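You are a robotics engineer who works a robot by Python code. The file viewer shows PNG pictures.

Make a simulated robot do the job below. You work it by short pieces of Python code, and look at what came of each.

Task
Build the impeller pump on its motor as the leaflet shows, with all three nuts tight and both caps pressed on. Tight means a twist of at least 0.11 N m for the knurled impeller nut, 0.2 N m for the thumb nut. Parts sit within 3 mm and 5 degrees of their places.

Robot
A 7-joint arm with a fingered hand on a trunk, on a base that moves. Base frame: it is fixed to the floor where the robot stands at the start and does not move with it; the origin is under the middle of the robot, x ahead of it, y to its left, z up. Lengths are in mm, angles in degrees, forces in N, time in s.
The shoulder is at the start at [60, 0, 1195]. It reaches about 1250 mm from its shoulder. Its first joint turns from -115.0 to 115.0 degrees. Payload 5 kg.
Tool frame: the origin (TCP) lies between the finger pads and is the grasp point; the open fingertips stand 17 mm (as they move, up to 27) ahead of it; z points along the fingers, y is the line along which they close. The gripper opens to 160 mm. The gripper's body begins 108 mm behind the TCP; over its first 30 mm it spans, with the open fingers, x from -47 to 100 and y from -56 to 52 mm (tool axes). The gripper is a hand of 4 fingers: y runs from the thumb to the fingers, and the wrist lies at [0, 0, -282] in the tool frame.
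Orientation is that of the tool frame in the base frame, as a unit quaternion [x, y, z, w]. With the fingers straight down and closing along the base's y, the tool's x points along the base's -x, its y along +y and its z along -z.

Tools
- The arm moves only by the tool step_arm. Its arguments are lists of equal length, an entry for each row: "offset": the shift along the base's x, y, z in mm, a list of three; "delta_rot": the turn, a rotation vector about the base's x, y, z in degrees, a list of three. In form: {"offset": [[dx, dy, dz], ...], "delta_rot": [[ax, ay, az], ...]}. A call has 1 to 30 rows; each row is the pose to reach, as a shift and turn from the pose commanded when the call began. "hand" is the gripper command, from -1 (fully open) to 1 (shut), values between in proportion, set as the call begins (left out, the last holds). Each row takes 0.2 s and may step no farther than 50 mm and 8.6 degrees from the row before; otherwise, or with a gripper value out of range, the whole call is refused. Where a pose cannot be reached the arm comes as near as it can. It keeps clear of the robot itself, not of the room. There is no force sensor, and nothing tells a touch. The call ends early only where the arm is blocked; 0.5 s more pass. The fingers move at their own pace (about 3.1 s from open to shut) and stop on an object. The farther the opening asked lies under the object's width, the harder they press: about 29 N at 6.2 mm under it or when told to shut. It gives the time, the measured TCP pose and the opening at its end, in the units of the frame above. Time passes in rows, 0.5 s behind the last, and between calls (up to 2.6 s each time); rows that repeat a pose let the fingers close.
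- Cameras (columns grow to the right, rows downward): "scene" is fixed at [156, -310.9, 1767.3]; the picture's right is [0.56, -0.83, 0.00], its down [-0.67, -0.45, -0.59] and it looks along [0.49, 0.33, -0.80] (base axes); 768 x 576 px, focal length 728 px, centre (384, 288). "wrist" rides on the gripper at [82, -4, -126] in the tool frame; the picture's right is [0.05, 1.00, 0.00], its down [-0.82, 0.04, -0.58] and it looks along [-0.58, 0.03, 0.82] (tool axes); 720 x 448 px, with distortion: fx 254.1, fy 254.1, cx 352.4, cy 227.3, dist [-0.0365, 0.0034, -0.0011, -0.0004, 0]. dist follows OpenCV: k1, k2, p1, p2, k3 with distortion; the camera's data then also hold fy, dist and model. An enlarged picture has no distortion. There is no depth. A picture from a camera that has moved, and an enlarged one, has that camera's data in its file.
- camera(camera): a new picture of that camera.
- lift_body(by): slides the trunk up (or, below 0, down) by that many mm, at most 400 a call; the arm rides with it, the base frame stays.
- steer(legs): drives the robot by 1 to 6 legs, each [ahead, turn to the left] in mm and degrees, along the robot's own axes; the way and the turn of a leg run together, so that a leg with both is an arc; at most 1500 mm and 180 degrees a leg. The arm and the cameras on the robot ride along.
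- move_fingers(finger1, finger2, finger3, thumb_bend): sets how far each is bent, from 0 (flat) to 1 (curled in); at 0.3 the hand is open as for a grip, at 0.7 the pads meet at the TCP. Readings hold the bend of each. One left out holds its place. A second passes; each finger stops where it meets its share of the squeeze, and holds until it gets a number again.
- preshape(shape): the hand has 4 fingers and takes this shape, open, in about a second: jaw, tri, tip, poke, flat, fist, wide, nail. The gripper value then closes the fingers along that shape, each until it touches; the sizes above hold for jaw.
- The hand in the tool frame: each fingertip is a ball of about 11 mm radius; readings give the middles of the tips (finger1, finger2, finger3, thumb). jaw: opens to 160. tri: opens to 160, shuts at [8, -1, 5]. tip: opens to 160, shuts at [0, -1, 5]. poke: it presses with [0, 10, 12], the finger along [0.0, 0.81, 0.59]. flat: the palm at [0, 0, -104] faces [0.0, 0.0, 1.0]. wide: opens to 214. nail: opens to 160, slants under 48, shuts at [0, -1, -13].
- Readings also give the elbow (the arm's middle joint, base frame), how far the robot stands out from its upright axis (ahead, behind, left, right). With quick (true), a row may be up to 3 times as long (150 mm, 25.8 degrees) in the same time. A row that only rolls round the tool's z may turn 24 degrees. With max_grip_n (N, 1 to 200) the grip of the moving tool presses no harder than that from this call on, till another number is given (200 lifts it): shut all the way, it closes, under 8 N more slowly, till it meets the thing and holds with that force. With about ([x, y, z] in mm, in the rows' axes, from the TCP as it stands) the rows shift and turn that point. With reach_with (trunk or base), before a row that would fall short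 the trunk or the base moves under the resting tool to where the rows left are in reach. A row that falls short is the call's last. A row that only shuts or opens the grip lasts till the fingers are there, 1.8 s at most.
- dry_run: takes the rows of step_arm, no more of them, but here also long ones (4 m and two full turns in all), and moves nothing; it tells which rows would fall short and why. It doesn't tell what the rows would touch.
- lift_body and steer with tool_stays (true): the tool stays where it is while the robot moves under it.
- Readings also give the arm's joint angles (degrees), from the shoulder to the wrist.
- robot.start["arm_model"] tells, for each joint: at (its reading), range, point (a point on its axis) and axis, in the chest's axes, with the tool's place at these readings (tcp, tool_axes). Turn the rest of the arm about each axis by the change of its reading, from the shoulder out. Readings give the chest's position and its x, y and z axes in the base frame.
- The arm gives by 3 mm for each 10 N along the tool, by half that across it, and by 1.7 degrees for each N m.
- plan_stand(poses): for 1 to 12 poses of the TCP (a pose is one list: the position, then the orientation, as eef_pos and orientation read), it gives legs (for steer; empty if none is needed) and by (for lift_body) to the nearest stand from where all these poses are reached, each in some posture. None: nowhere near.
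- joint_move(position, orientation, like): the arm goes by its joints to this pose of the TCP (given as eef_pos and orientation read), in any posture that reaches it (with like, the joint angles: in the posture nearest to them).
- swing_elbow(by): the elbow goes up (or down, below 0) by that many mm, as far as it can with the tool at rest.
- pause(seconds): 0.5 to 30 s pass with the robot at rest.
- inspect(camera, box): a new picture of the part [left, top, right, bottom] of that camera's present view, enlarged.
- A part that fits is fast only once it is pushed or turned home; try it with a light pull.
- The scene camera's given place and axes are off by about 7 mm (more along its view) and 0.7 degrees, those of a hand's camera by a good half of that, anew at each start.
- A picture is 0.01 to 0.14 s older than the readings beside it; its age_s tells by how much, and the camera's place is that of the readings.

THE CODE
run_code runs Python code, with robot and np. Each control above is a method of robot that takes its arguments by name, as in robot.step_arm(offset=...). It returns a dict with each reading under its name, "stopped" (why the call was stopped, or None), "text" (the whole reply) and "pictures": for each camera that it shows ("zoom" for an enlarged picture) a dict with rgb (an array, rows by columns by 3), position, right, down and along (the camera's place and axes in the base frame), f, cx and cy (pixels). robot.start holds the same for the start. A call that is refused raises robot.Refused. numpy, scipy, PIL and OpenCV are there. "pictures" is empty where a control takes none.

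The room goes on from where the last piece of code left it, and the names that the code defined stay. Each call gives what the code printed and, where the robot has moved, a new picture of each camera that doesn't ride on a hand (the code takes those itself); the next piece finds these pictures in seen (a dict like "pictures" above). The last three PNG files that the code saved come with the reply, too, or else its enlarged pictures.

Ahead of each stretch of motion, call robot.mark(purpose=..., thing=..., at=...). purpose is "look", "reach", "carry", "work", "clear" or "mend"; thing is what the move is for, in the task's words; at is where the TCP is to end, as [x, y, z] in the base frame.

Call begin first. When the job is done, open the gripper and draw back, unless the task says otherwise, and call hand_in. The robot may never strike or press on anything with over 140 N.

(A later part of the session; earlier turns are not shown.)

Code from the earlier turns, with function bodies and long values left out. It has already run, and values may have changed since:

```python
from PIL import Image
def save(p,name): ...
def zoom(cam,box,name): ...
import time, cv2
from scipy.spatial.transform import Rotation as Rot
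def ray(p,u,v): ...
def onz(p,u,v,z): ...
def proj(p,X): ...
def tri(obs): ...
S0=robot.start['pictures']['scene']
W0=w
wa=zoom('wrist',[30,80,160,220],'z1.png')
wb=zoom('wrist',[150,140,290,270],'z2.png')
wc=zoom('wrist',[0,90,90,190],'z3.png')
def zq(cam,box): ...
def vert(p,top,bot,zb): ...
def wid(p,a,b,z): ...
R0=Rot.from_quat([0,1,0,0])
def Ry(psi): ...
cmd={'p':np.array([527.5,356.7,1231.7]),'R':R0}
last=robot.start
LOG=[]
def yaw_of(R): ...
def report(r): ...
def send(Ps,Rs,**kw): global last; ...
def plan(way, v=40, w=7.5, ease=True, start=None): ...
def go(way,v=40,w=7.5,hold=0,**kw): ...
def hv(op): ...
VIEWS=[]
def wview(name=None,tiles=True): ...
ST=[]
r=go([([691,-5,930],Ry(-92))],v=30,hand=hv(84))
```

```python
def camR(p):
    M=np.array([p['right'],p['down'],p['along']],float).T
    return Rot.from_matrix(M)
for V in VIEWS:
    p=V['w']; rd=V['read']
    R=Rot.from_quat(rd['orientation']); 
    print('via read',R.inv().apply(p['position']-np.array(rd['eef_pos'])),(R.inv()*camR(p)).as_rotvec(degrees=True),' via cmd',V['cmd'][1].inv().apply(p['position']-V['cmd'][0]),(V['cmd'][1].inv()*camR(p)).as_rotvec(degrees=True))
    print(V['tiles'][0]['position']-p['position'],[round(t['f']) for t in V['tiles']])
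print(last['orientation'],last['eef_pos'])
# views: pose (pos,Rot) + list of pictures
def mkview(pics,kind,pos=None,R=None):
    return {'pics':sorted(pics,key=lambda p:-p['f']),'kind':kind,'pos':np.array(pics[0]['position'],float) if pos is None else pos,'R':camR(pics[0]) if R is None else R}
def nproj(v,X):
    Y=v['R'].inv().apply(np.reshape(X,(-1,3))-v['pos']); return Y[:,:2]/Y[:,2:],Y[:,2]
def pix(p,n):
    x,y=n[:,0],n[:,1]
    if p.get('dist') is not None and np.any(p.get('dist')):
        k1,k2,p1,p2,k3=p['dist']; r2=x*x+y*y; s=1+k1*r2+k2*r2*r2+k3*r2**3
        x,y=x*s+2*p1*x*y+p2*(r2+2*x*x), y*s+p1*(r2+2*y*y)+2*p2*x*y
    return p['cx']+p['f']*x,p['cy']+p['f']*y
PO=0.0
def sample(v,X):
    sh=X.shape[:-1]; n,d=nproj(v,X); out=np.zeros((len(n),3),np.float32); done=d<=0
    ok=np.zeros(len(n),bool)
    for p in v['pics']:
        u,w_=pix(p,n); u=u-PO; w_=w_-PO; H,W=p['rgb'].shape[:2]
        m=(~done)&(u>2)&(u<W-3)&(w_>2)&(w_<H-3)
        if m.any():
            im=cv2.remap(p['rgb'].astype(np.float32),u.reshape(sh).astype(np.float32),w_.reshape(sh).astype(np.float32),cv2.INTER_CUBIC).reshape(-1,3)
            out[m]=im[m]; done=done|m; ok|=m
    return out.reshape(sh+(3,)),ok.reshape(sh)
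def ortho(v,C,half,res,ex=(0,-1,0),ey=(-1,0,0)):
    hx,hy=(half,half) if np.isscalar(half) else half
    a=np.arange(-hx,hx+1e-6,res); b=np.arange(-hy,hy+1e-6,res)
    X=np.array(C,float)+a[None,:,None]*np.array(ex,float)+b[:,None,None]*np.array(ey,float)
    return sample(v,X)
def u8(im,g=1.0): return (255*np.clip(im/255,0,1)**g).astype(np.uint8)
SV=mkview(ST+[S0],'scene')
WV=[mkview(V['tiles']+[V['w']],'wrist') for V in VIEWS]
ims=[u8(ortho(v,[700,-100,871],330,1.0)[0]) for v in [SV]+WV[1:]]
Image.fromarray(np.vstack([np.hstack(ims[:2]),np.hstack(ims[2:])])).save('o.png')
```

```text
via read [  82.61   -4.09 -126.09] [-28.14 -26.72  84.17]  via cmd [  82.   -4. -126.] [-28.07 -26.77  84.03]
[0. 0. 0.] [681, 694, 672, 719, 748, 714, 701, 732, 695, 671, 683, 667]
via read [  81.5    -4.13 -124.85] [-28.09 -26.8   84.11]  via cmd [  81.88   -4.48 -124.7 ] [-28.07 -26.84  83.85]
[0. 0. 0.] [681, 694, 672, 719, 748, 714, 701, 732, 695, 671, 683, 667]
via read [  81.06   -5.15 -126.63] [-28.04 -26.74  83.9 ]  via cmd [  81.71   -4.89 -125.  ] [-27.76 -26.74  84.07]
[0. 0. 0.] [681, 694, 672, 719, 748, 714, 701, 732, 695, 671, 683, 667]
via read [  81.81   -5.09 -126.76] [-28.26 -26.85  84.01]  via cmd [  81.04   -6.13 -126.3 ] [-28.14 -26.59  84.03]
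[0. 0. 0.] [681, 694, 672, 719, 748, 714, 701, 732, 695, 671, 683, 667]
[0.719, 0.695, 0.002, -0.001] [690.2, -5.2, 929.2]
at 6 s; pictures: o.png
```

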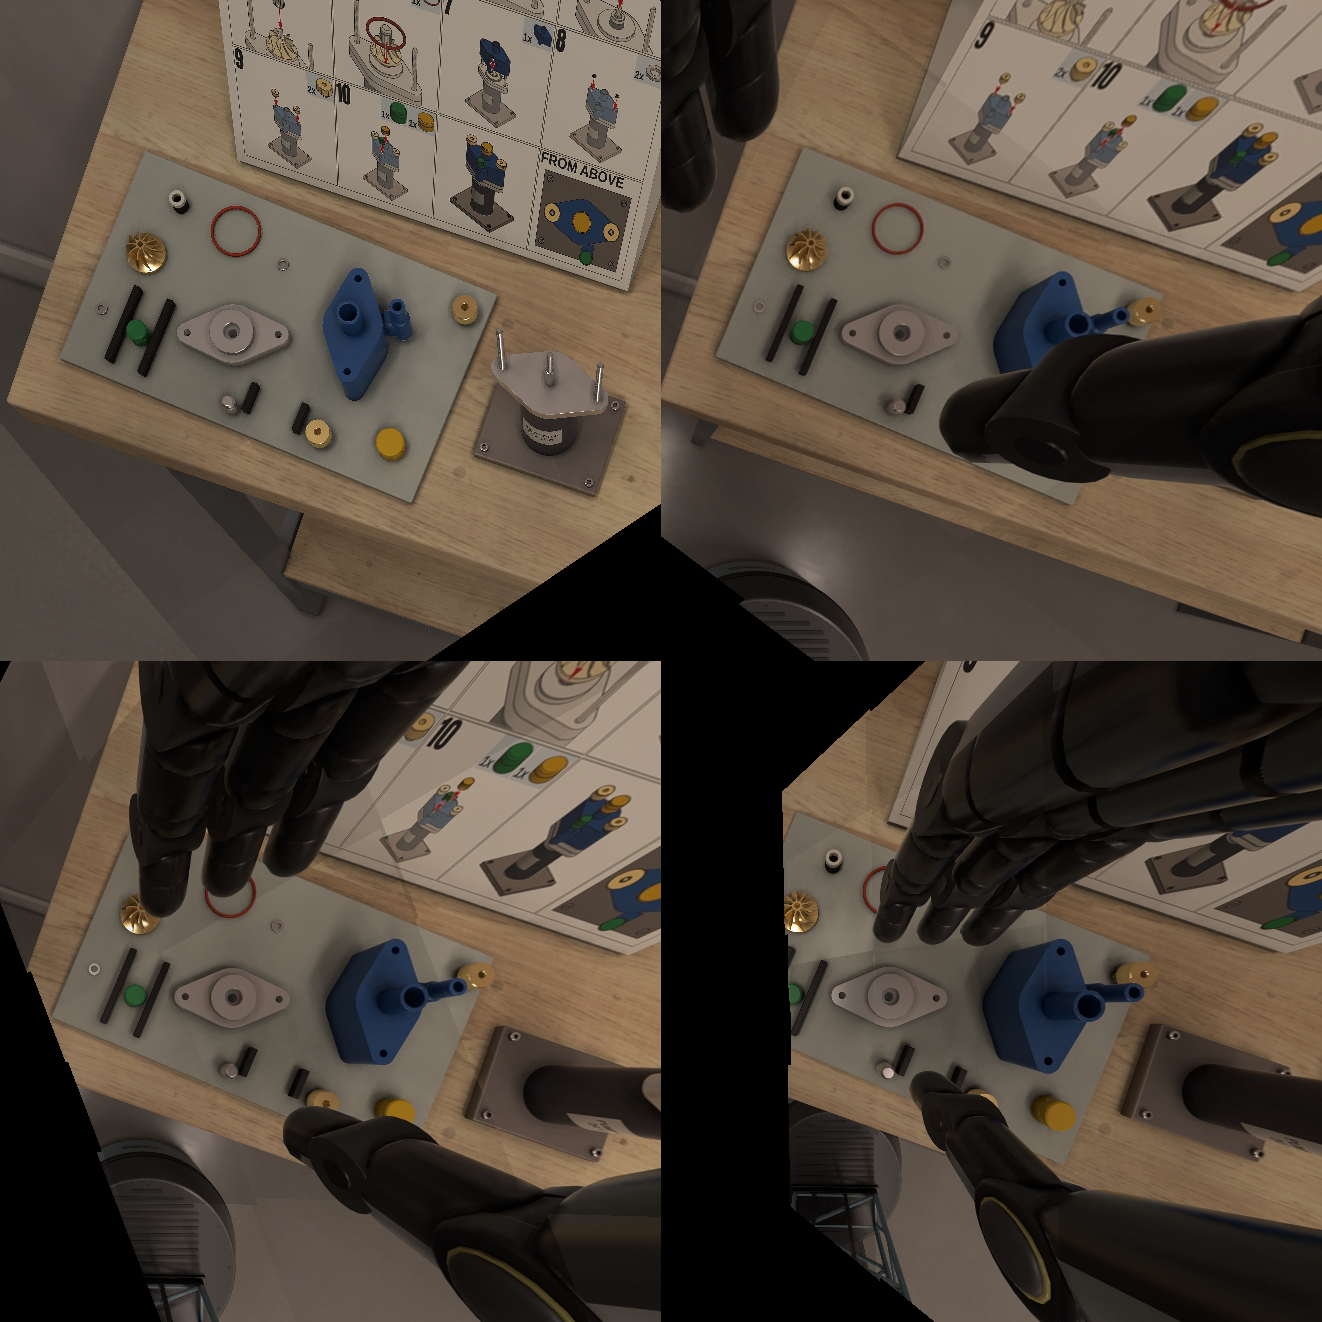

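```python
from scipy.optimize import least_squares
from scipy.sparse import lil_matrix
ALL=[SV]+WV
for v in ALL: v['pos0']=v['pos'].copy(); v['R0']=v['R']
OBS=[]  # (name, view idx, normalized xy, sigma rad)
def addo(name,vi,X,sig): OBS.append((name,vi,nproj(ALL[vi],X)[0][0],sig))
man={0:dict(w1=(102,309),w2=(283,264),hL=(187,332),hR=(278,335),seal=(177,198),hf=(358,278),hn=(347,371),inl=(348,312),outl=(397,305),t2=(464,309),sL=(484,446),sR=(589,482),m1=(61,358),m2=(146,150),m3=(497,294),m4=(412,502),l1=(237,162),l2=(628,291)),
2:dict(w1=(759,306),w2=(943,262),hL=(853,335),hR=(944,336),seal=(845,196),hf=(1062,282),inl=(1079,324),outl=(1121,316),t2=(1148,310),m1=(716,355),m2=(803,148),l1=(897,158)),
3:dict(w1=(94,969),w2=(277,925),hL=(185,996),hR=(277,999),hf=(395,950),hn=(383,1053),inl=(413,997),outl=(458,987),t2=(482,974),sL=(484,1113),sR=(597,1153),sF=(513,1035),m3=(493,958),l2=(626,952)),
4:dict(hL=(842,995),hR=(935,998),seal=(833,858),hf=(1060,951),hn=(1048,1061),inl=(1089,1006),outl=(1134,992),t2=(1146,973),sL=(1144,1115),sR=(1256,1153),sF=(1170,1035),m2=(795,812),l1=(888,824))}
for vi,d in man.items():
    for k,(c,r_) in d.items():
        X=np.array([1030-r_%661,230-c%661,871.]); addo(k,vi,X,0.7/np.linalg.norm(X-ALL[vi]['pos']))
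for k,(u,v_) in dict(w1=(447,209),seal=(352,342),hL=(285,167),hR=(128,157),m1=(505,142),m2=(431,395)).items(): addo(k,1,onz(wb,u,v_,871),0.0015)
for k,(u,v_) in dict(hn=(370,275),hf=(426,405),inl=(372,354),outl=(320,362),t2=(282,364)).items(): addo(k,1,onz(wa,u,v_,871),0.0015)
for k,(u,v_) in dict(sL=(247,163),sF=(306,334),m4=(361,33)).items(): addo(k,1,onz(wc,u,v_,871),0.0015)
def tri_obs(lst):
    A=np.zeros((3,3));b=np.zeros(3)
    for vi,n in lst:
        v=ALL[vi]; d=v['R'].apply([n[0],n[1],1]); d/=np.linalg.norm(d); M=np.eye(3)-np.outer(d,d); A+=M;b+=M@v['pos']
    return np.linalg.solve(A,b)
CAL={'mount':np.zeros(6)}
def BA(OBS,groups={},sp=0.5,sr=0.1,verbose=True):
    names=sorted({o[0] for o in OBS}); by={n:[] for n in names}
    for o in OBS: by[o[0]].append((o[1],o[2]))
    names=[n for n in names if len(by[n])>1]; idx={n:i for i,n in enumerate(names)}
    O=[o for o in OBS if o[0] in idx]
    X0=np.array([tri_obs(by[n]) for n in names]); nv=len(ALL)
    pi=np.array([idx[o[0]] for o in O]); vi=np.array([o[1] for o in O]); nn=np.array([o[2] for o in O]); sg=np.array([o[3] for o in O])
    G=[[idx[n] for n in g if n in idx] for g in groups.values()]; G=[g for g in G if len(g)>1]
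    def poses(x):
        m=x[:6]; P=[];Rr=[]
        for i,v in enumerate(ALL):
            d=x[6+6*i:12+6*i]
            if v['kind']=='scene': P.append(v['pos0']+d[:3]); Rr.append(Rot.from_rotvec(d[3:],degrees=True)*v['R0'])
            else:
                P.append(v['pos0']+v['R0'].apply(m[:3])+d[:3]); Rr.append(Rot.from_rotvec(d[3:],degrees=True)*v['R0']*Rot.from_rotvec(m[3:],degrees=True))
        return np.array(P),Rr
    nc=6+6*nv
    pri=np.array([3]*3+[0.35]*3+sum([[7,7,7,.6,.6,.6] if v['kind']=='scene' else [sp]*3+[sr]*3 for v in ALL],[]))
    def f(x):
        P,Rr=poses(x); M=np.array([r.as_matrix() for r in Rr]); X=x[nc:].reshape(-1,3)
        Y=np.einsum('nji,nj->ni',M[vi],X[pi]-P[vi]); e=(Y[:,:2]/Y[:,2:]-nn)/sg[:,None]/(1+(nn**2).sum(1,keepdims=True))**.5
        e2=(e**2).sum(1,keepdims=True)+1e-12; e=e*np.sqrt(4*np.log1p(e2/4)/e2)
        gz=[(X[g,2]-X[g,2].mean())/0.2 for g in G]
        return np.concatenate([e.ravel(),x[:nc]/pri]+gz)
    xc=np.zeros(nc); xc[:6]=CAL['mount']
    for i,v in enumerate(ALL): xc[6+6*i:12+6*i]=v.get('d',np.zeros(6))
    x=np.concatenate([xc,X0.ravel()])
    s=least_squares(f,x,method='lm' if len(x)<400 else 'trf',max_nfev=20000 if len(x)<400 else 40,x_scale='jac')
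    x=s.x; P,Rr=poses(x); CAL['mount']=x[:6]
    for i,v in enumerate(ALL): v['pos']=P[i]; v['R']=Rr[i]; v['d']=x[6+6*i:12+6*i]
    X=x[nc:].reshape(-1,3); e=s.fun[:2*len(O)].reshape(-1,2)
    cov=np.linalg.inv(s.jac.T@s.jac); sd=np.sqrt(np.diag(cov))
    if verbose:
        print('rms',np.sqrt((e**2).mean()),'mount',x[:6],'sd',sd[:6])
        for i,v in enumerate(ALL): print(i,v['kind'],v['d'],'n',(vi==i).sum(),'rms',np.sqrt((e[vi==i]**2).mean()).round(2) if (vi==i).any() else None)
    return {n:X[i] for n,i in idx.items()},{n:sd[nc+3*i:nc+3*i+3] for n,i in idx.items()},[(o[0],o[1],ee) for o,ee in zip(O,e)]
PT,SD,E=BA(OBS,{'mat':['m1','m2','m3','m4'],'w':['w1','w2'],'h':['hL','hR'],'s':['sL','sR','sF'],'hh':['hf','hn']})
for k in PT: print(k,PT[k],SD[k])
```

```text
rms 0.6633625386770448 mount [1.97 2.01 2.23 0.41 0.75 0.05] sd [1.66 2.   2.49 0.12 0.19 0.22]
0 scene [-4.22 -0.03  3.9   0.31 -0.2  -0.08] n 18 rms 0.67
1 wrist [ 0.08 -0.11 -0.13  0.05 -0.01  0.01] n 14 rms 0.53
2 wrist [-0.03  0.21  0.03  0.01  0.01  0.06] n 12 rms 0.78
3 wrist [ 0.16  0.16  0.21  0.03  0.01 -0.01] n 14 rms 0.65
4 wrist [-0.18 -0.26 -0.14 -0.   -0.   -0.03] n 13 rms 0.69
hL [699.71  48.01 874.21] [1.57 1.52 3.32]
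hR [697.25 -42.52 874.17] [1.65 1.7  3.31]
hf [ 735.87 -128.88  901.01] [1.91 1.99 3.19]
hn [ 644.87 -118.2   901.01] [1.61 1.77 3.18]
inl [ 690.09 -123.7   920.48] [1.75 1.89 3.16]
l1 [877.28   0.77 866.44] [2.51 2.23 3.61]
l2 [ 747.09 -395.4   864.2 ] [2.85 2.95 3.45]
m1 [680.44 181.02 864.93] [1.6  1.47 3.31]
m2 [890.99  95.53 864.94] [2.3  2.22 3.31]
m3 [ 741.91 -262.91  864.99] [2.41 2.47 3.31]
m4 [ 532.46 -175.81  864.92] [1.62 1.84 3.31]
outl [ 700.87 -168.87  912.61] [1.89 2.05 3.18]
sF [ 662.91 -275.22  870.6 ] [2.13 2.32 3.24]
sL [ 585.46 -249.04  870.59] [1.89 2.07 3.23]
sR [ 548.86 -355.1   870.64] [2.21 2.51 3.23]
seal [832.5   57.51 877.41] [2.2  1.98 3.47]
t2 [ 720.25 -230.48  881.4 ] [2.14 2.37 3.32]
w1 [728.78 138.12 866.74] [1.73 1.6  3.39]
w2 [773.62 -45.77 866.74] [2.   1.95 3.39]
at 6 s; pictures: none, as the robot has not moved
```

```python
def gray(im): return im.mean(-1).astype(np.float32)
def hp(g,s): 
    g=np.log(np.maximum(g,0)+8); return cv2.GaussianBlur(g,(0,0),0.9)-cv2.GaussianBlur(g,(0,0),s)
def match(vref,v,C,half,res,srch,ex,ey):
    a,oka=ortho(vref,C,half,res,ex,ey); b,okb=ortho(v,C,half+srch,res,ex,ey)
    if not(oka.all() and okb.all()): return None
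    A=hp(gray(a),8)[3:-3,3:-3];B=hp(gray(b),8)[3:-3,3:-3]
    if A.std()<0.004: return None
    m=cv2.matchTemplate(B,A,cv2.TM_CCOEFF_NORMED); j,i=np.unravel_index(m.argmax(),m.shape)
    if not(0<i<m.shape[1]-1 and 0<j<m.shape[0]-1): return None
    g=np.array([m[j,i+1]-m[j,i-1],m[j+1,i]-m[j-1,i]])/2
    H=np.array([[m[j,i+1]+m[j,i-1]-2*m[j,i],(m[j+1,i+1]+m[j-1,i-1]-m[j+1,i-1]-m[j-1,i+1])/4],[0,m[j+1,i]+m[j-1,i]-2*m[j,i]]]);H[1,0]=H[0,1]
    ev=np.linalg.eigvalsh(-H)
    if ev[0]<=1e-4: return None
    d=-np.linalg.solve(H,g)
    if np.abs(d).max()>1: return None
    off=(np.array([i,j])+d)*res-srch
    return np.array(C)+off[0]*np.array(ex)+off[1]*np.array(ey),m[j,i],ev[0]
# leaflet plane from its top corner
ttop=tri_obs([(0,np.array([(S0c[0]-S0['cx'])/S0['f'],(S0c[1]-S0['cy'])/S0['f']])) for S0c in [(571,71.5)]]+[(2,(lambda n:n)(cv2.undistortPoints(np.array([[[389.,446]]]),np.array([[254.1,0,352.4],[0,254.1,227.3],[0,0,1]]),W0['dist'])[0,0]))])
print(ttop)
lx=PT['l2']-PT['l1']; lx[2]=0; lx/=np.linalg.norm(lx); lu=ttop-PT['l1']; lu-=lx*(lu@lx); print(np.linalg.norm(lu)); lu/=np.linalg.norm(lu); print(lx,lu)
Lc=PT['l1']+lx*210+lu*160
ims=[u8(ortho(v,Lc,(220,170),0.8,lx,-lu)[0]) for v in [SV]+WV[:3]]
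Image.fromarray(np.vstack([np.hstack(ims[:2]),np.hstack(ims[2:])])).save('o.png')
```

```text
[1019.51  -48.03 1126.1 ]
300.04816284428375
[-0.31 -0.95  0.  ] [ 0.48 -0.16  0.87]
at 6 s; pictures: o.png
```

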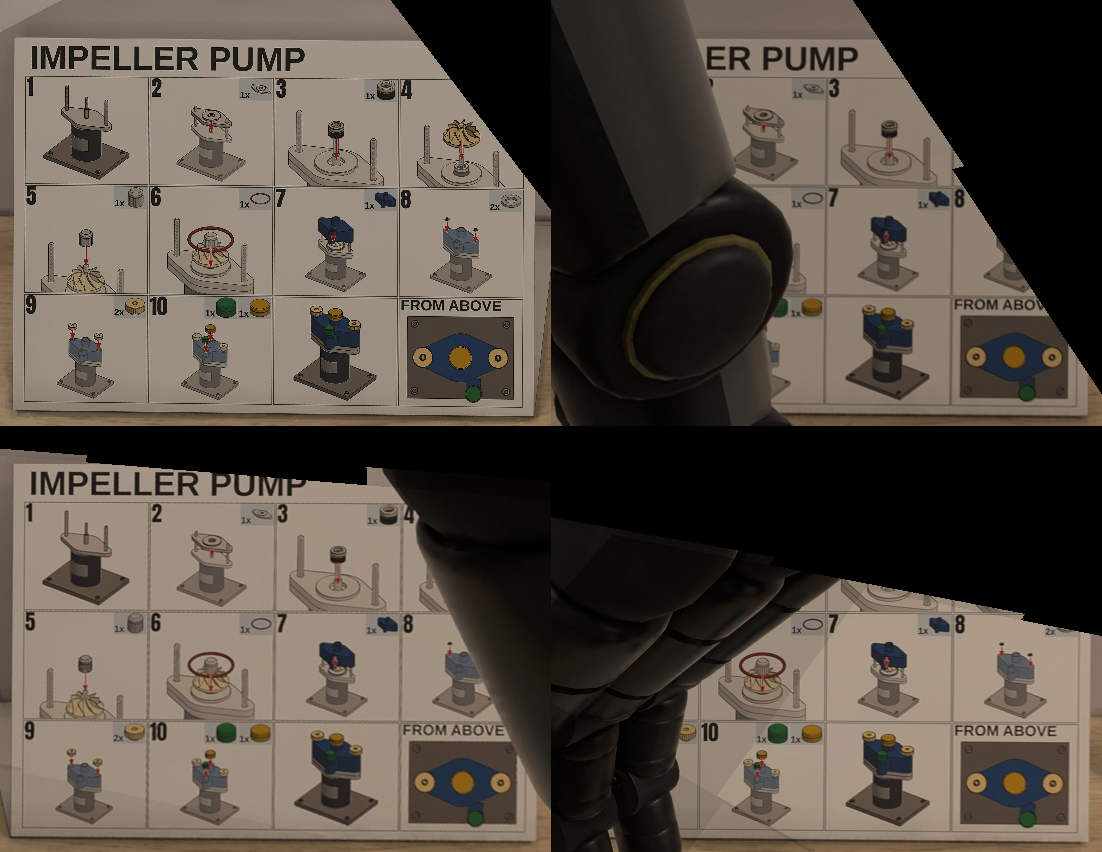

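```python
va=mkview([S0],'scene',SV['pos'],SV['R']); vb=mkview(ST,'scene',SV['pos'],SV['R'])
for po in (0,0.5):
    PO=po; ds=[]
    for a in range(60,380,60):
        for b in (50,120):
            C=PT['l1']+lx*a+lu*b; m=match(vb,va,C,25,0.8,4,lx,-lu)
            if m: ds.append((nproj(SV,m[0])[0]-nproj(SV,C)[0])[0]*727.8)
    print(po,np.mean(ds,0),np.std(ds,0))
va=mkview([VIEWS[1]['w']],'scene',WV[1]['pos'],WV[1]['R']); vb=mkview(VIEWS[1]['tiles'],'scene',WV[1]['pos'],WV[1]['R'])
for po in (0,0.5):
    PO=po; ds=[]
    for a in range(60,300,60):
        for b in (50,120):
            C=PT['l1']+lx*a+lu*b; m=match(vb,va,C,30,1.0,5,lx,-lu)
            if m: ds.append((nproj(vb,m[0])[0]-nproj(vb,C)[0])[0]*254)
    print(po,np.mean(ds,0),np.std(ds,0))
```

```text
0 [-0.46 -0.37] [0.16 0.15]
0.5 [-0.02  0.05] [0.07 0.14]
0 [-0.41 -0.28] [0.11 0.05]
0.5 [-0.07  0.05] [0.1  0.05]
at 6 s; pictures: none, as the robot has not moved
```

```python
PO=0.5
from scipy.ndimage import gaussian_filter1d, map_coordinates
def fitc(v,C,r0,band=1.0,srch=1.5,res=0.08,arc=None,sign=0,fixr=False,ex=(0,-1,0),ey=(-1,0,0),sm=2.0):
    half=r0+band+srch+1; half=np.ceil(half/res)*res
    im,ok=ortho(v,C,half,res,ex,ey)
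    if ok.mean()<0.5: return None
    L=np.log(np.maximum(im,0)+12); L=cv2.GaussianBlur(L,(0,0),sm)
    gx=cv2.Sobel(L,cv2.CV_32F,1,0,ksize=3)/8; gy=cv2.Sobel(L,cv2.CV_32F,0,1,ksize=3)/8
    th=np.radians(np.linspace(0,360,120,endpoint=False) if arc is None else np.concatenate([np.arange(a,b,2.) for a,b in arc]))  # base azimuth
    dirs=np.c_[np.cos(th),np.sin(th),0*th]; ca=dirs@np.array(ex,float); sa=dirs@np.array(ey,float)
    def G(cx,cy,r):
        u=(cx+r*ca+half)/res; w_=(cy+r*sa+half)/res
        u=u.astype(np.float32);w_=w_.astype(np.float32); sh=u.shape
        a=cv2.remap(gx,u.reshape(-1,sh[-1]),w_.reshape(-1,sh[-1]),cv2.INTER_LINEAR).reshape(sh+(3,)); b=cv2.remap(gy,u.reshape(-1,sh[-1]),w_.reshape(-1,sh[-1]),cv2.INTER_LINEAR).reshape(sh+(3,))
        g=a*ca[:,None]+b*sa[:,None]
        return np.linalg.norm(g,axis=-1) if sign==0 else np.maximum(sign*g.mean(-1),0)
    best=(-1,)
    st=max(res*1.5,srch/14); s=np.arange(-srch,srch+1e-6,st)
    for r in ([r0] if fixr else np.arange(r0-band,r0+band+1e-6,res*1.5)):
        sc=np.sqrt(G(s[:,None,None]+0*s[None,:,None],s[None,:,None]+0*s[:,None,None],r)).mean(-1); i,j=np.unravel_index(sc.argmax(),sc.shape)
        if sc[i,j]>best[0]: best=(sc[i,j],s[i],s[j],r)
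    from scipy.optimize import minimize
    fn=lambda q:-np.sqrt(G(np.array([[q[0]]]),np.array([[q[1]]]),r0 if fixr else q[2])+1e-5).mean()
    q0=np.array(best[1:]); o=minimize(fn,q0,method='Nelder-Mead',options={'initial_simplex':np.vstack([q0,q0+np.eye(3)*res*1.5]),'xatol':0.004,'fatol':1e-6})
    cx,cy,r=o.x; r=r0 if fixr else r
    X=np.array(C,float)+cx*np.array(ex)+cy*np.array(ey)
    vis=cv2.resize(u8(im,0.6),(220,220),interpolation=cv2.INTER_AREA if im.shape[0]>220 else cv2.INTER_CUBIC); k=220/im.shape[0]
    for c_,s_ in zip(ca[::3],sa[::3]): 
        a=int((cx+r*c_+half)/res*k+.5*k); b=int((cy+r*s_+half)/res*k+.5*k)
        if 0<=a<220 and 0<=b<220: vis[b,a]=(0,255,0)
    return {'X':X,'r':r,'s':-o.fun,'vis':vis}
def montage(vs,n,name):
    vs=list(vs)+[np.zeros_like(vs[0])]*(-len(vs)%n)
    Image.fromarray(np.vstack([np.hstack(vs[i:i+n]) for i in range(0,len(vs),n)])).save(name)
def lab(im,t):
    im=np.ascontiguousarray(im); cv2.putText(im,t,(2,12),cv2.FONT_HERSHEY_SIMPLEX,0.42,(255,255,0),1); return im
feat={'w1':3.3,'w2':3.3,'hL':3.5,'hR':3.5,'hf':3.5,'hn':3.5,'inl':8.3,'outl':4.4,'seal':4.4,'t2':3.3}
vs=[];CO=[]
for k,r0 in feat.items():
    for vi in (0,2,3,4):
        if k not in man[vi]: continue
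        f=fitc(ALL[vi],PT[k],r0,band=0.5,srch=1.2,sign=1 if k not in('w1','w2') else 0)
        if f: vs.append(lab(f['vis'],f"{k} {vi} r{f['r']:.2f} s{f['s']:.2f}")); CO.append((k,vi,f))
montage(vs,6,'o.png')
```

```text
at 6 s; pictures: o.png
```

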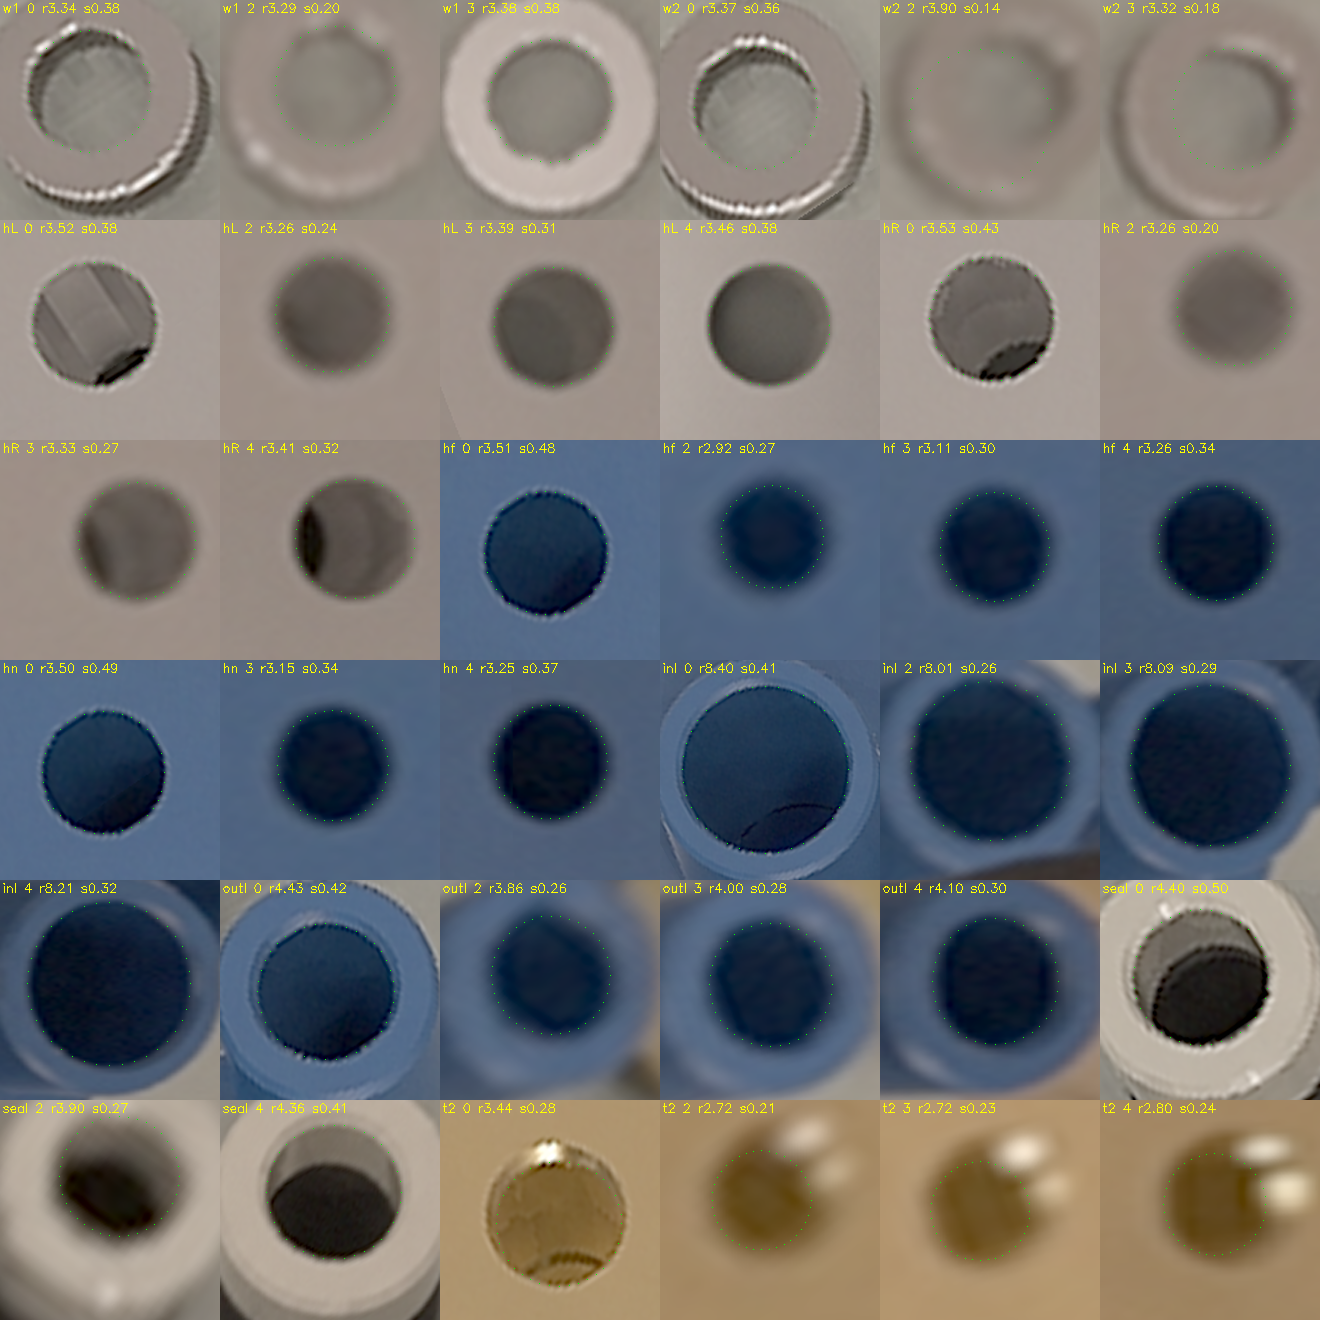

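```python
OBS_man=list(OBS); OBS=[]
for k,vi,f in CO:
    if k=='t2' or (k,vi) in (('w2',2),('seal',2)): continue
    addo(k,vi,f['X'],0.12/np.linalg.norm(f['X']-ALL[vi]['pos']) if vi in(0,4) else 0.0006)
PATCH={}
for a in range(30,400,45):
    for b in (30,75,120,165,210,260):
        PATCH[f'L{a}_{b}']=(PT['l1']+lx*a+lu*b,lx,-lu,16,0.5)
tx=np.array([0.948,-0.318,0]); ty=np.array([0.318,0.948,0]); ZT=862.5
def onmat(X,m):
    a=PT['m4'];e1=PT['m3']-a;e2=PT['m1']-a; L1=np.linalg.norm(e1);L2=np.linalg.norm(e2)
    s=(X-a)@e1/L1;t=(X-a)@e2/L2; return -m<s<L1+m and -m<t<L2+m
for i in range(-2,9):
    for j in range(-9,14):
        X=np.array([532.5,-175.8,ZT])+tx*(i*36+4)+ty*j*36
        if onmat(X,14) or (X-PT['l1'])@tx>-14 and (X-PT['l1'])@ty<14: continue
        PATCH[f'T{i}_{j}']=(X,(0,-1,0),(-1,0,0),14,0.4)
def patchobs(vi,thr=0.7,srch=3.2,ref=0):
    out=[]
    for k,(C,ex,ey,h,res) in PATCH.items():
        n,d=nproj(ALL[vi],C)
        if d[0]<0 or np.abs(n).max()>1.7: continue
        m=match(ALL[ref],ALL[vi],C,h,res,round(srch/res)*res,ex,ey)
        if m and m[1]>(thr if k[0]=='L' else thr-0.1) and m[2]>0.004: out.append((k,vi,nproj(ALL[vi],m[0])[0][0],0.0005 if k[0]=='L' else 0.0009))
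    return out
PO_=[]
for vi in (1,2,3,4):
    o=patchobs(vi); PO_+=o; print(vi,sum(x[0][0]=='L' for x in o),sum(x[0][0]=='T' for x in o))
for k in {o[0] for o in PO_}: addo(k,0,PATCH[k][0],0.00012)
OBS+=PO_
t0=time.time()
PT2,SD,E=BA(OBS,{'T':[k for k in PATCH if k[0]=='T'],'w':['w1','w2'],'h':['hL','hR'],'hh':['hf','hn']})
print(time.time()-t0)
for k in feat:
    if k in PT2: print(k,PT2[k],SD[k])
print(np.mean([PT2[k][2] for k in PT2 if k[0]=='T']),np.linalg.norm(PT2['hL']-PT2['hR']),np.linalg.norm(PT2['hf']-PT2['hn']))
```

```text
1 16 24
2 43 32
3 21 27
4 2 23
rms 0.5174387837786721 mount [3.13 2.48 3.02 0.5  0.63 0.01] sd [0.88 1.81 2.36 0.06 0.14 0.19]
0 scene [-3.84 -5.33  5.75  0.44 -0.15  0.01] n 107 rms 0.45
1 wrist [ 0.1  -0.   -0.26  0.06 -0.01  0.02] n 40 rms 0.53
2 wrist [-0.06 -0.03  0.25  0.01  0.03  0.03] n 81 rms 0.57
3 wrist [ 0.16  0.54 -0.18 -0.08 -0.04 -0.01] n 56 rms 0.66
4 wrist [-0.18 -0.48  0.15  0.12  0.01 -0.01] n 32 rms 0.21
2.1410443782806396
w1 [729.7  137.68 867.54] [1.08 1.32 2.97]
w2 [773.83 -46.78 867.41] [1.24 1.53 2.97]
hL [700.69  47.59 873.87] [0.97 1.22 2.96]
hR [698.55 -44.26 873.83] [1.07 1.26 2.95]
hf [ 737.13 -130.32  899.68] [1.33 1.47 2.93]
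hn [ 645.9  -119.6   899.68] [1.16 1.18 2.93]
inl [ 691.49 -125.    919.17] [1.24 1.32 2.91]
outl [ 702.21 -170.51  911.2 ] [1.38 1.41 2.92]
seal [833.96  56.83 877.47] [1.33 1.7  2.98]
859.735862765459 91.87116632663584 91.85338741442881
at 6 s; pictures: none, as the robot has not moved
```

```python
import inspect as _i
def tcp_of(v):
    # tool pose that belongs to a wrist view (nominal mount + per-view correction)
    Rm=MR; R=Rot.from_rotvec(v.get('d',np.zeros(6))[3:],degrees=True)*v['R0']*Rm.inv()
    return v['pos0']+v.get('d',np.zeros(6))[:3]-R.apply(MP),R
MP=np.array([82.,-4,-126]); MR=Rot.from_rotvec([-28.07,-26.77,84.03],degrees=True)
vs=[]
for vi in (1,2,3,4):
    v=ALL[vi]; P,R=tcp_of(v); print(P,VIEWS[vi-1]['cmd'][0],VIEWS[vi-1]['read']['eef_pos'],(R*VIEWS[vi-1]['cmd'][1].inv()).as_rotvec(degrees=True))
    if vi==2: continue
    for t in VIEWS[vi-1]['read']['fingertips']:
        C=P+R.apply(t); d=C-v['pos']; d/=np.linalg.norm(d); ex=v['R'].apply([1,0,0]); ex-=d*(ex@d); ex/=np.linalg.norm(ex); ey=np.cross(d,ex)
        im=u8(ortho(v,C,20,0.125,ex,ey)[0],0.55).copy(); cv2.circle(im,(160,160),88,(0,255,0),1); vs.append(im)
montage(vs,4,'o.png')
```

```text
[ 527.62  356.86 1231.46] [ 527.5  356.7 1231.7] [528.1, 356.7, 1231.6] [ 0.06 -0.01  0.02]
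[ 614.8   169.52 1128.99] [ 615.  170. 1130.] [614.6, 170.0, 1129.9] [-0.1   0.04  0.18]
[ 668.89   50.1  1018.64] [ 670.   50. 1020.] [669.4, 50.9, 1018.1] [ 0.06  0.2  -0.06]
[689.03  -5.96 930.19] [691.  -5. 930.] [690.2, -5.2, 929.2] [ 0.19 -0.14  0.05]
at 6 s; pictures: o.png
```

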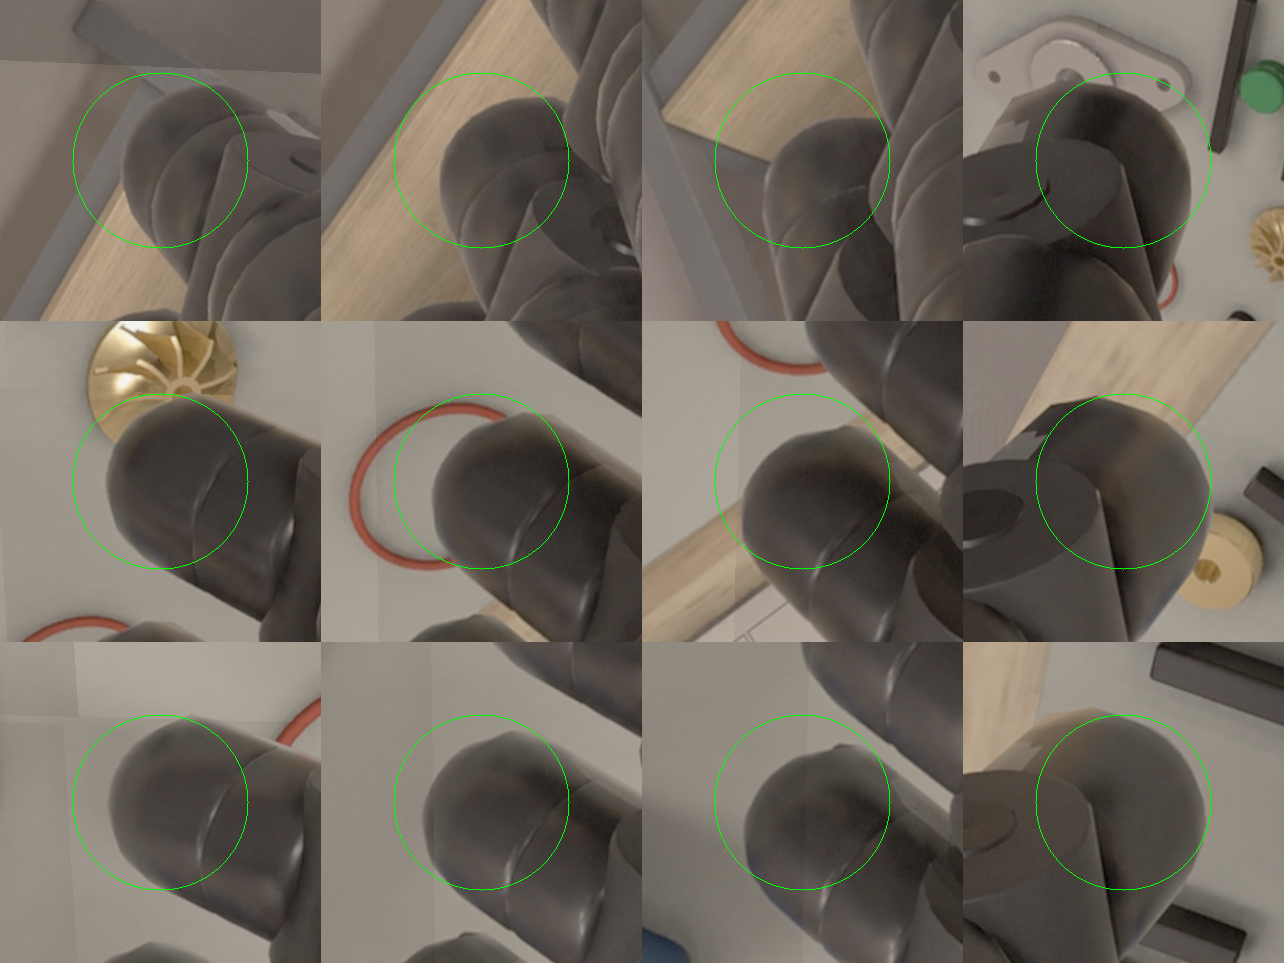

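```python
def sview(boxes):
    pics=[zq('scene',b) for b in boxes]
    return mkview(pics,'scene',SV['pos'],SV['R'])
def sbox(X,half=64):
    n=nproj(SV,X)[0][0]; u=384+727.8*n[0]; v=288+727.8*n[1]
    u=np.clip(u,64,704); v=np.clip(v,48,528)
    return [int(u-64),int(v-48),int(u+64),int(v+48)]
def face(v,C,half,res,g=0.55):
    d=C-v['pos']; d/=np.linalg.norm(d); ex=v['R'].apply([1,0,0]); ex-=d*(ex@d); ex/=np.linalg.norm(ex); ey=np.cross(d,ex)
    return u8(ortho(v,C,half,res,ex,ey)[0],g).copy(),ex,ey
P,R=tcp_of(ALL[4]); vs=[]
for t in last['fingertips']:
    C=P+R.apply(t); sv=sview([sbox(C)])
    im,_,_=face(sv,C,20,0.125,0.45); cv2.circle(im,(160,160),88,(0,255,0),1); vs.append(im)
montage(vs,4,'o.png')
```

```text
at 6 s; pictures: o.png
```

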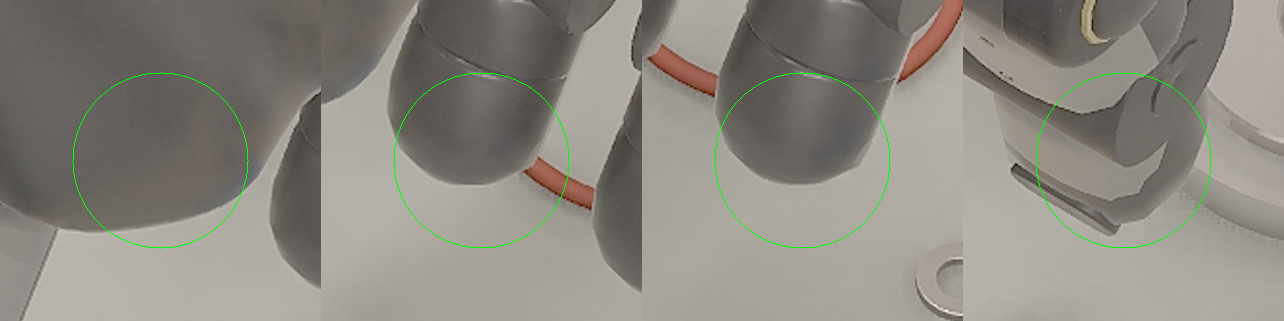

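```python
PT.update(PT2)
def grid_img(v,C,half,res,g=0.7,step=10,ex=(0,-1,0),ey=(-1,0,0)):
    im=u8(ortho(v,C,half,res,ex,ey)[0],g).copy(); hx,hy=(half,half) if np.isscalar(half) else half
    for y in np.arange(np.ceil((C[1]-hx)/step)*step,C[1]+hx,step):
        c=int(round((C[1]+hx-y)/res)); cv2.line(im,(c,0),(c,6),(255,255,0),1); cv2.putText(im,f'{y:.0f}',(c-12,17),0,0.35,(255,255,0),1)
    for x in np.arange(np.ceil((C[0]-hy)/step)*step,C[0]+hy,step):
        r_=int(round((C[0]+hy-x)/res)); cv2.line(im,(0,r_),(6,r_),(255,255,0),1); cv2.putText(im,f'{x:.0f}',(8,r_+4),0,0.35,(255,255,0),1)
    return im
Image.fromarray(np.hstack([grid_img(v,[685,0,873.9],(70,80),0.2) for v in (SV,ALL[4])])).save('o.png')
PC=(PT['hL']+PT['hR'])/2; d=PT['hL']-PT['hR']; print(PC,np.degrees(np.arctan2(d[1],d[0])))
f=[fitc(v,PC+[0,0,4],8.7,band=0.6,sign=1) for v in (SV,ALL[3],ALL[4])]
print([x['r'] for x in f],tri_obs([(i,nproj(ALL[i],x['X'])[0][0]) for i,x in zip((0,3,4),f)]))
```

```text
[699.62   1.66 873.85] 88.66083561534772
[np.float64(8.36403347914666), np.float64(8.260218022254158), np.float64(8.323277374293216)] [699.67   1.72 876.96]
at 6 s; pictures: o.png
```

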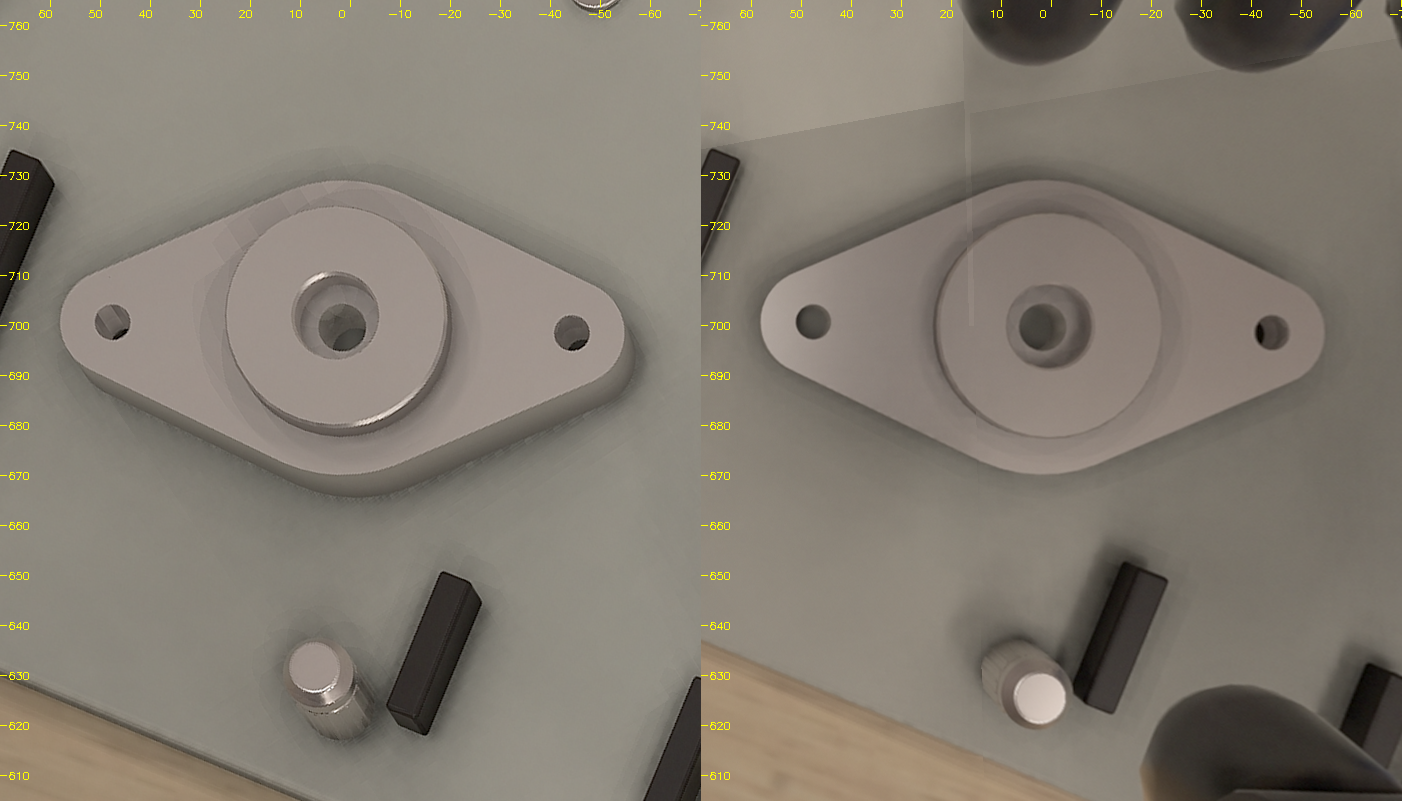

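```python
def fitball(v,C,arc,r=10.0,srch=8,band=0.8,fixr=True):
    d=C-v['pos']; d/=np.linalg.norm(d); ex=v['R'].apply([1,0,0]); ex-=d*(ex@d); ex/=np.linalg.norm(ex); ey=np.cross(d,ex)
    res=0.125; half=22
    im,ok=ortho(v,C,half,res,ex,ey); g=cv2.GaussianBlur(np.sqrt(np.maximum(gray(im),0)),(0,0),1.5)
    th=np.radians(np.arange(*arc,3.)); ca,sa=np.cos(th),np.sin(th)
    def sc(q):
        f=lambda rr: map_coordinates(g,[(q[1]+rr*sa+half)/res,(q[0]+rr*ca+half)/res],order=1)
        rr=r if fixr else q[2]
        return -np.sqrt(np.maximum(f(rr+0.35)-f(rr-0.35),0)+1e-4).mean()
    s=np.arange(-srch,srch,0.3); b=min(((sc([a,c,r]),a,c) for a in s for c in s))
    from scipy.optimize import minimize
    q0=np.array([b[1],b[2],r]); q=minimize(sc,q0,method='Nelder-Mead',options={'initial_simplex':np.vstack([q0,q0+np.eye(3)*.3])}).x
    rr=r if fixr else q[2]
    vis=u8(im,0.55).copy()
    for a,c in zip(ca,sa): cv2.circle(vis,(int((q[0]+rr*a+half)/res),int((q[1]+rr*c+half)/res)),1,(0,255,0),-1)
    return C+q[0]*ex+q[1]*ey,rr,lab(vis,f'{q[0]:.1f} {q[1]:.1f} r{rr:.1f}')
TIPOBS=[];vs=[]
nomt={3:[[30,60.7,6],[0,60.7,6],[-30,60.7,6],[0,-62.7,4]],4:[[30,52,6],[0,52,6],[-30,52,6],[0,-54,4]]}
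for vi in (3,4):
    P,R=tcp_of(ALL[vi])
    for j,t in enumerate(nomt[vi]):
        X,rr,im=fitball(ALL[vi],P+R.apply(t),(140,280) if j<3 else (-85,30),r=10.2 if j<3 else 11.5,fixr=False); vs.append(im); TIPOBS.append((vi,vi,j,np.array(t,float),nproj(ALL[vi],X)[0][0]))
P,R=tcp_of(ALL[4])
for j in (1,2):
    C=P+R.apply(nomt[4][j]); sv=sview([sbox(C)])
    X,rr,im=fitball(sv,C,(40,185),r=10.2,srch=10,fixr=False); vs.append(im); TIPOBS.append((0,4,j,np.array(nomt[4][j],float),nproj(sv,X)[0][0]))
montage(vs,4,'o.png')
```

```text
at 6 s; pictures: o.png
```

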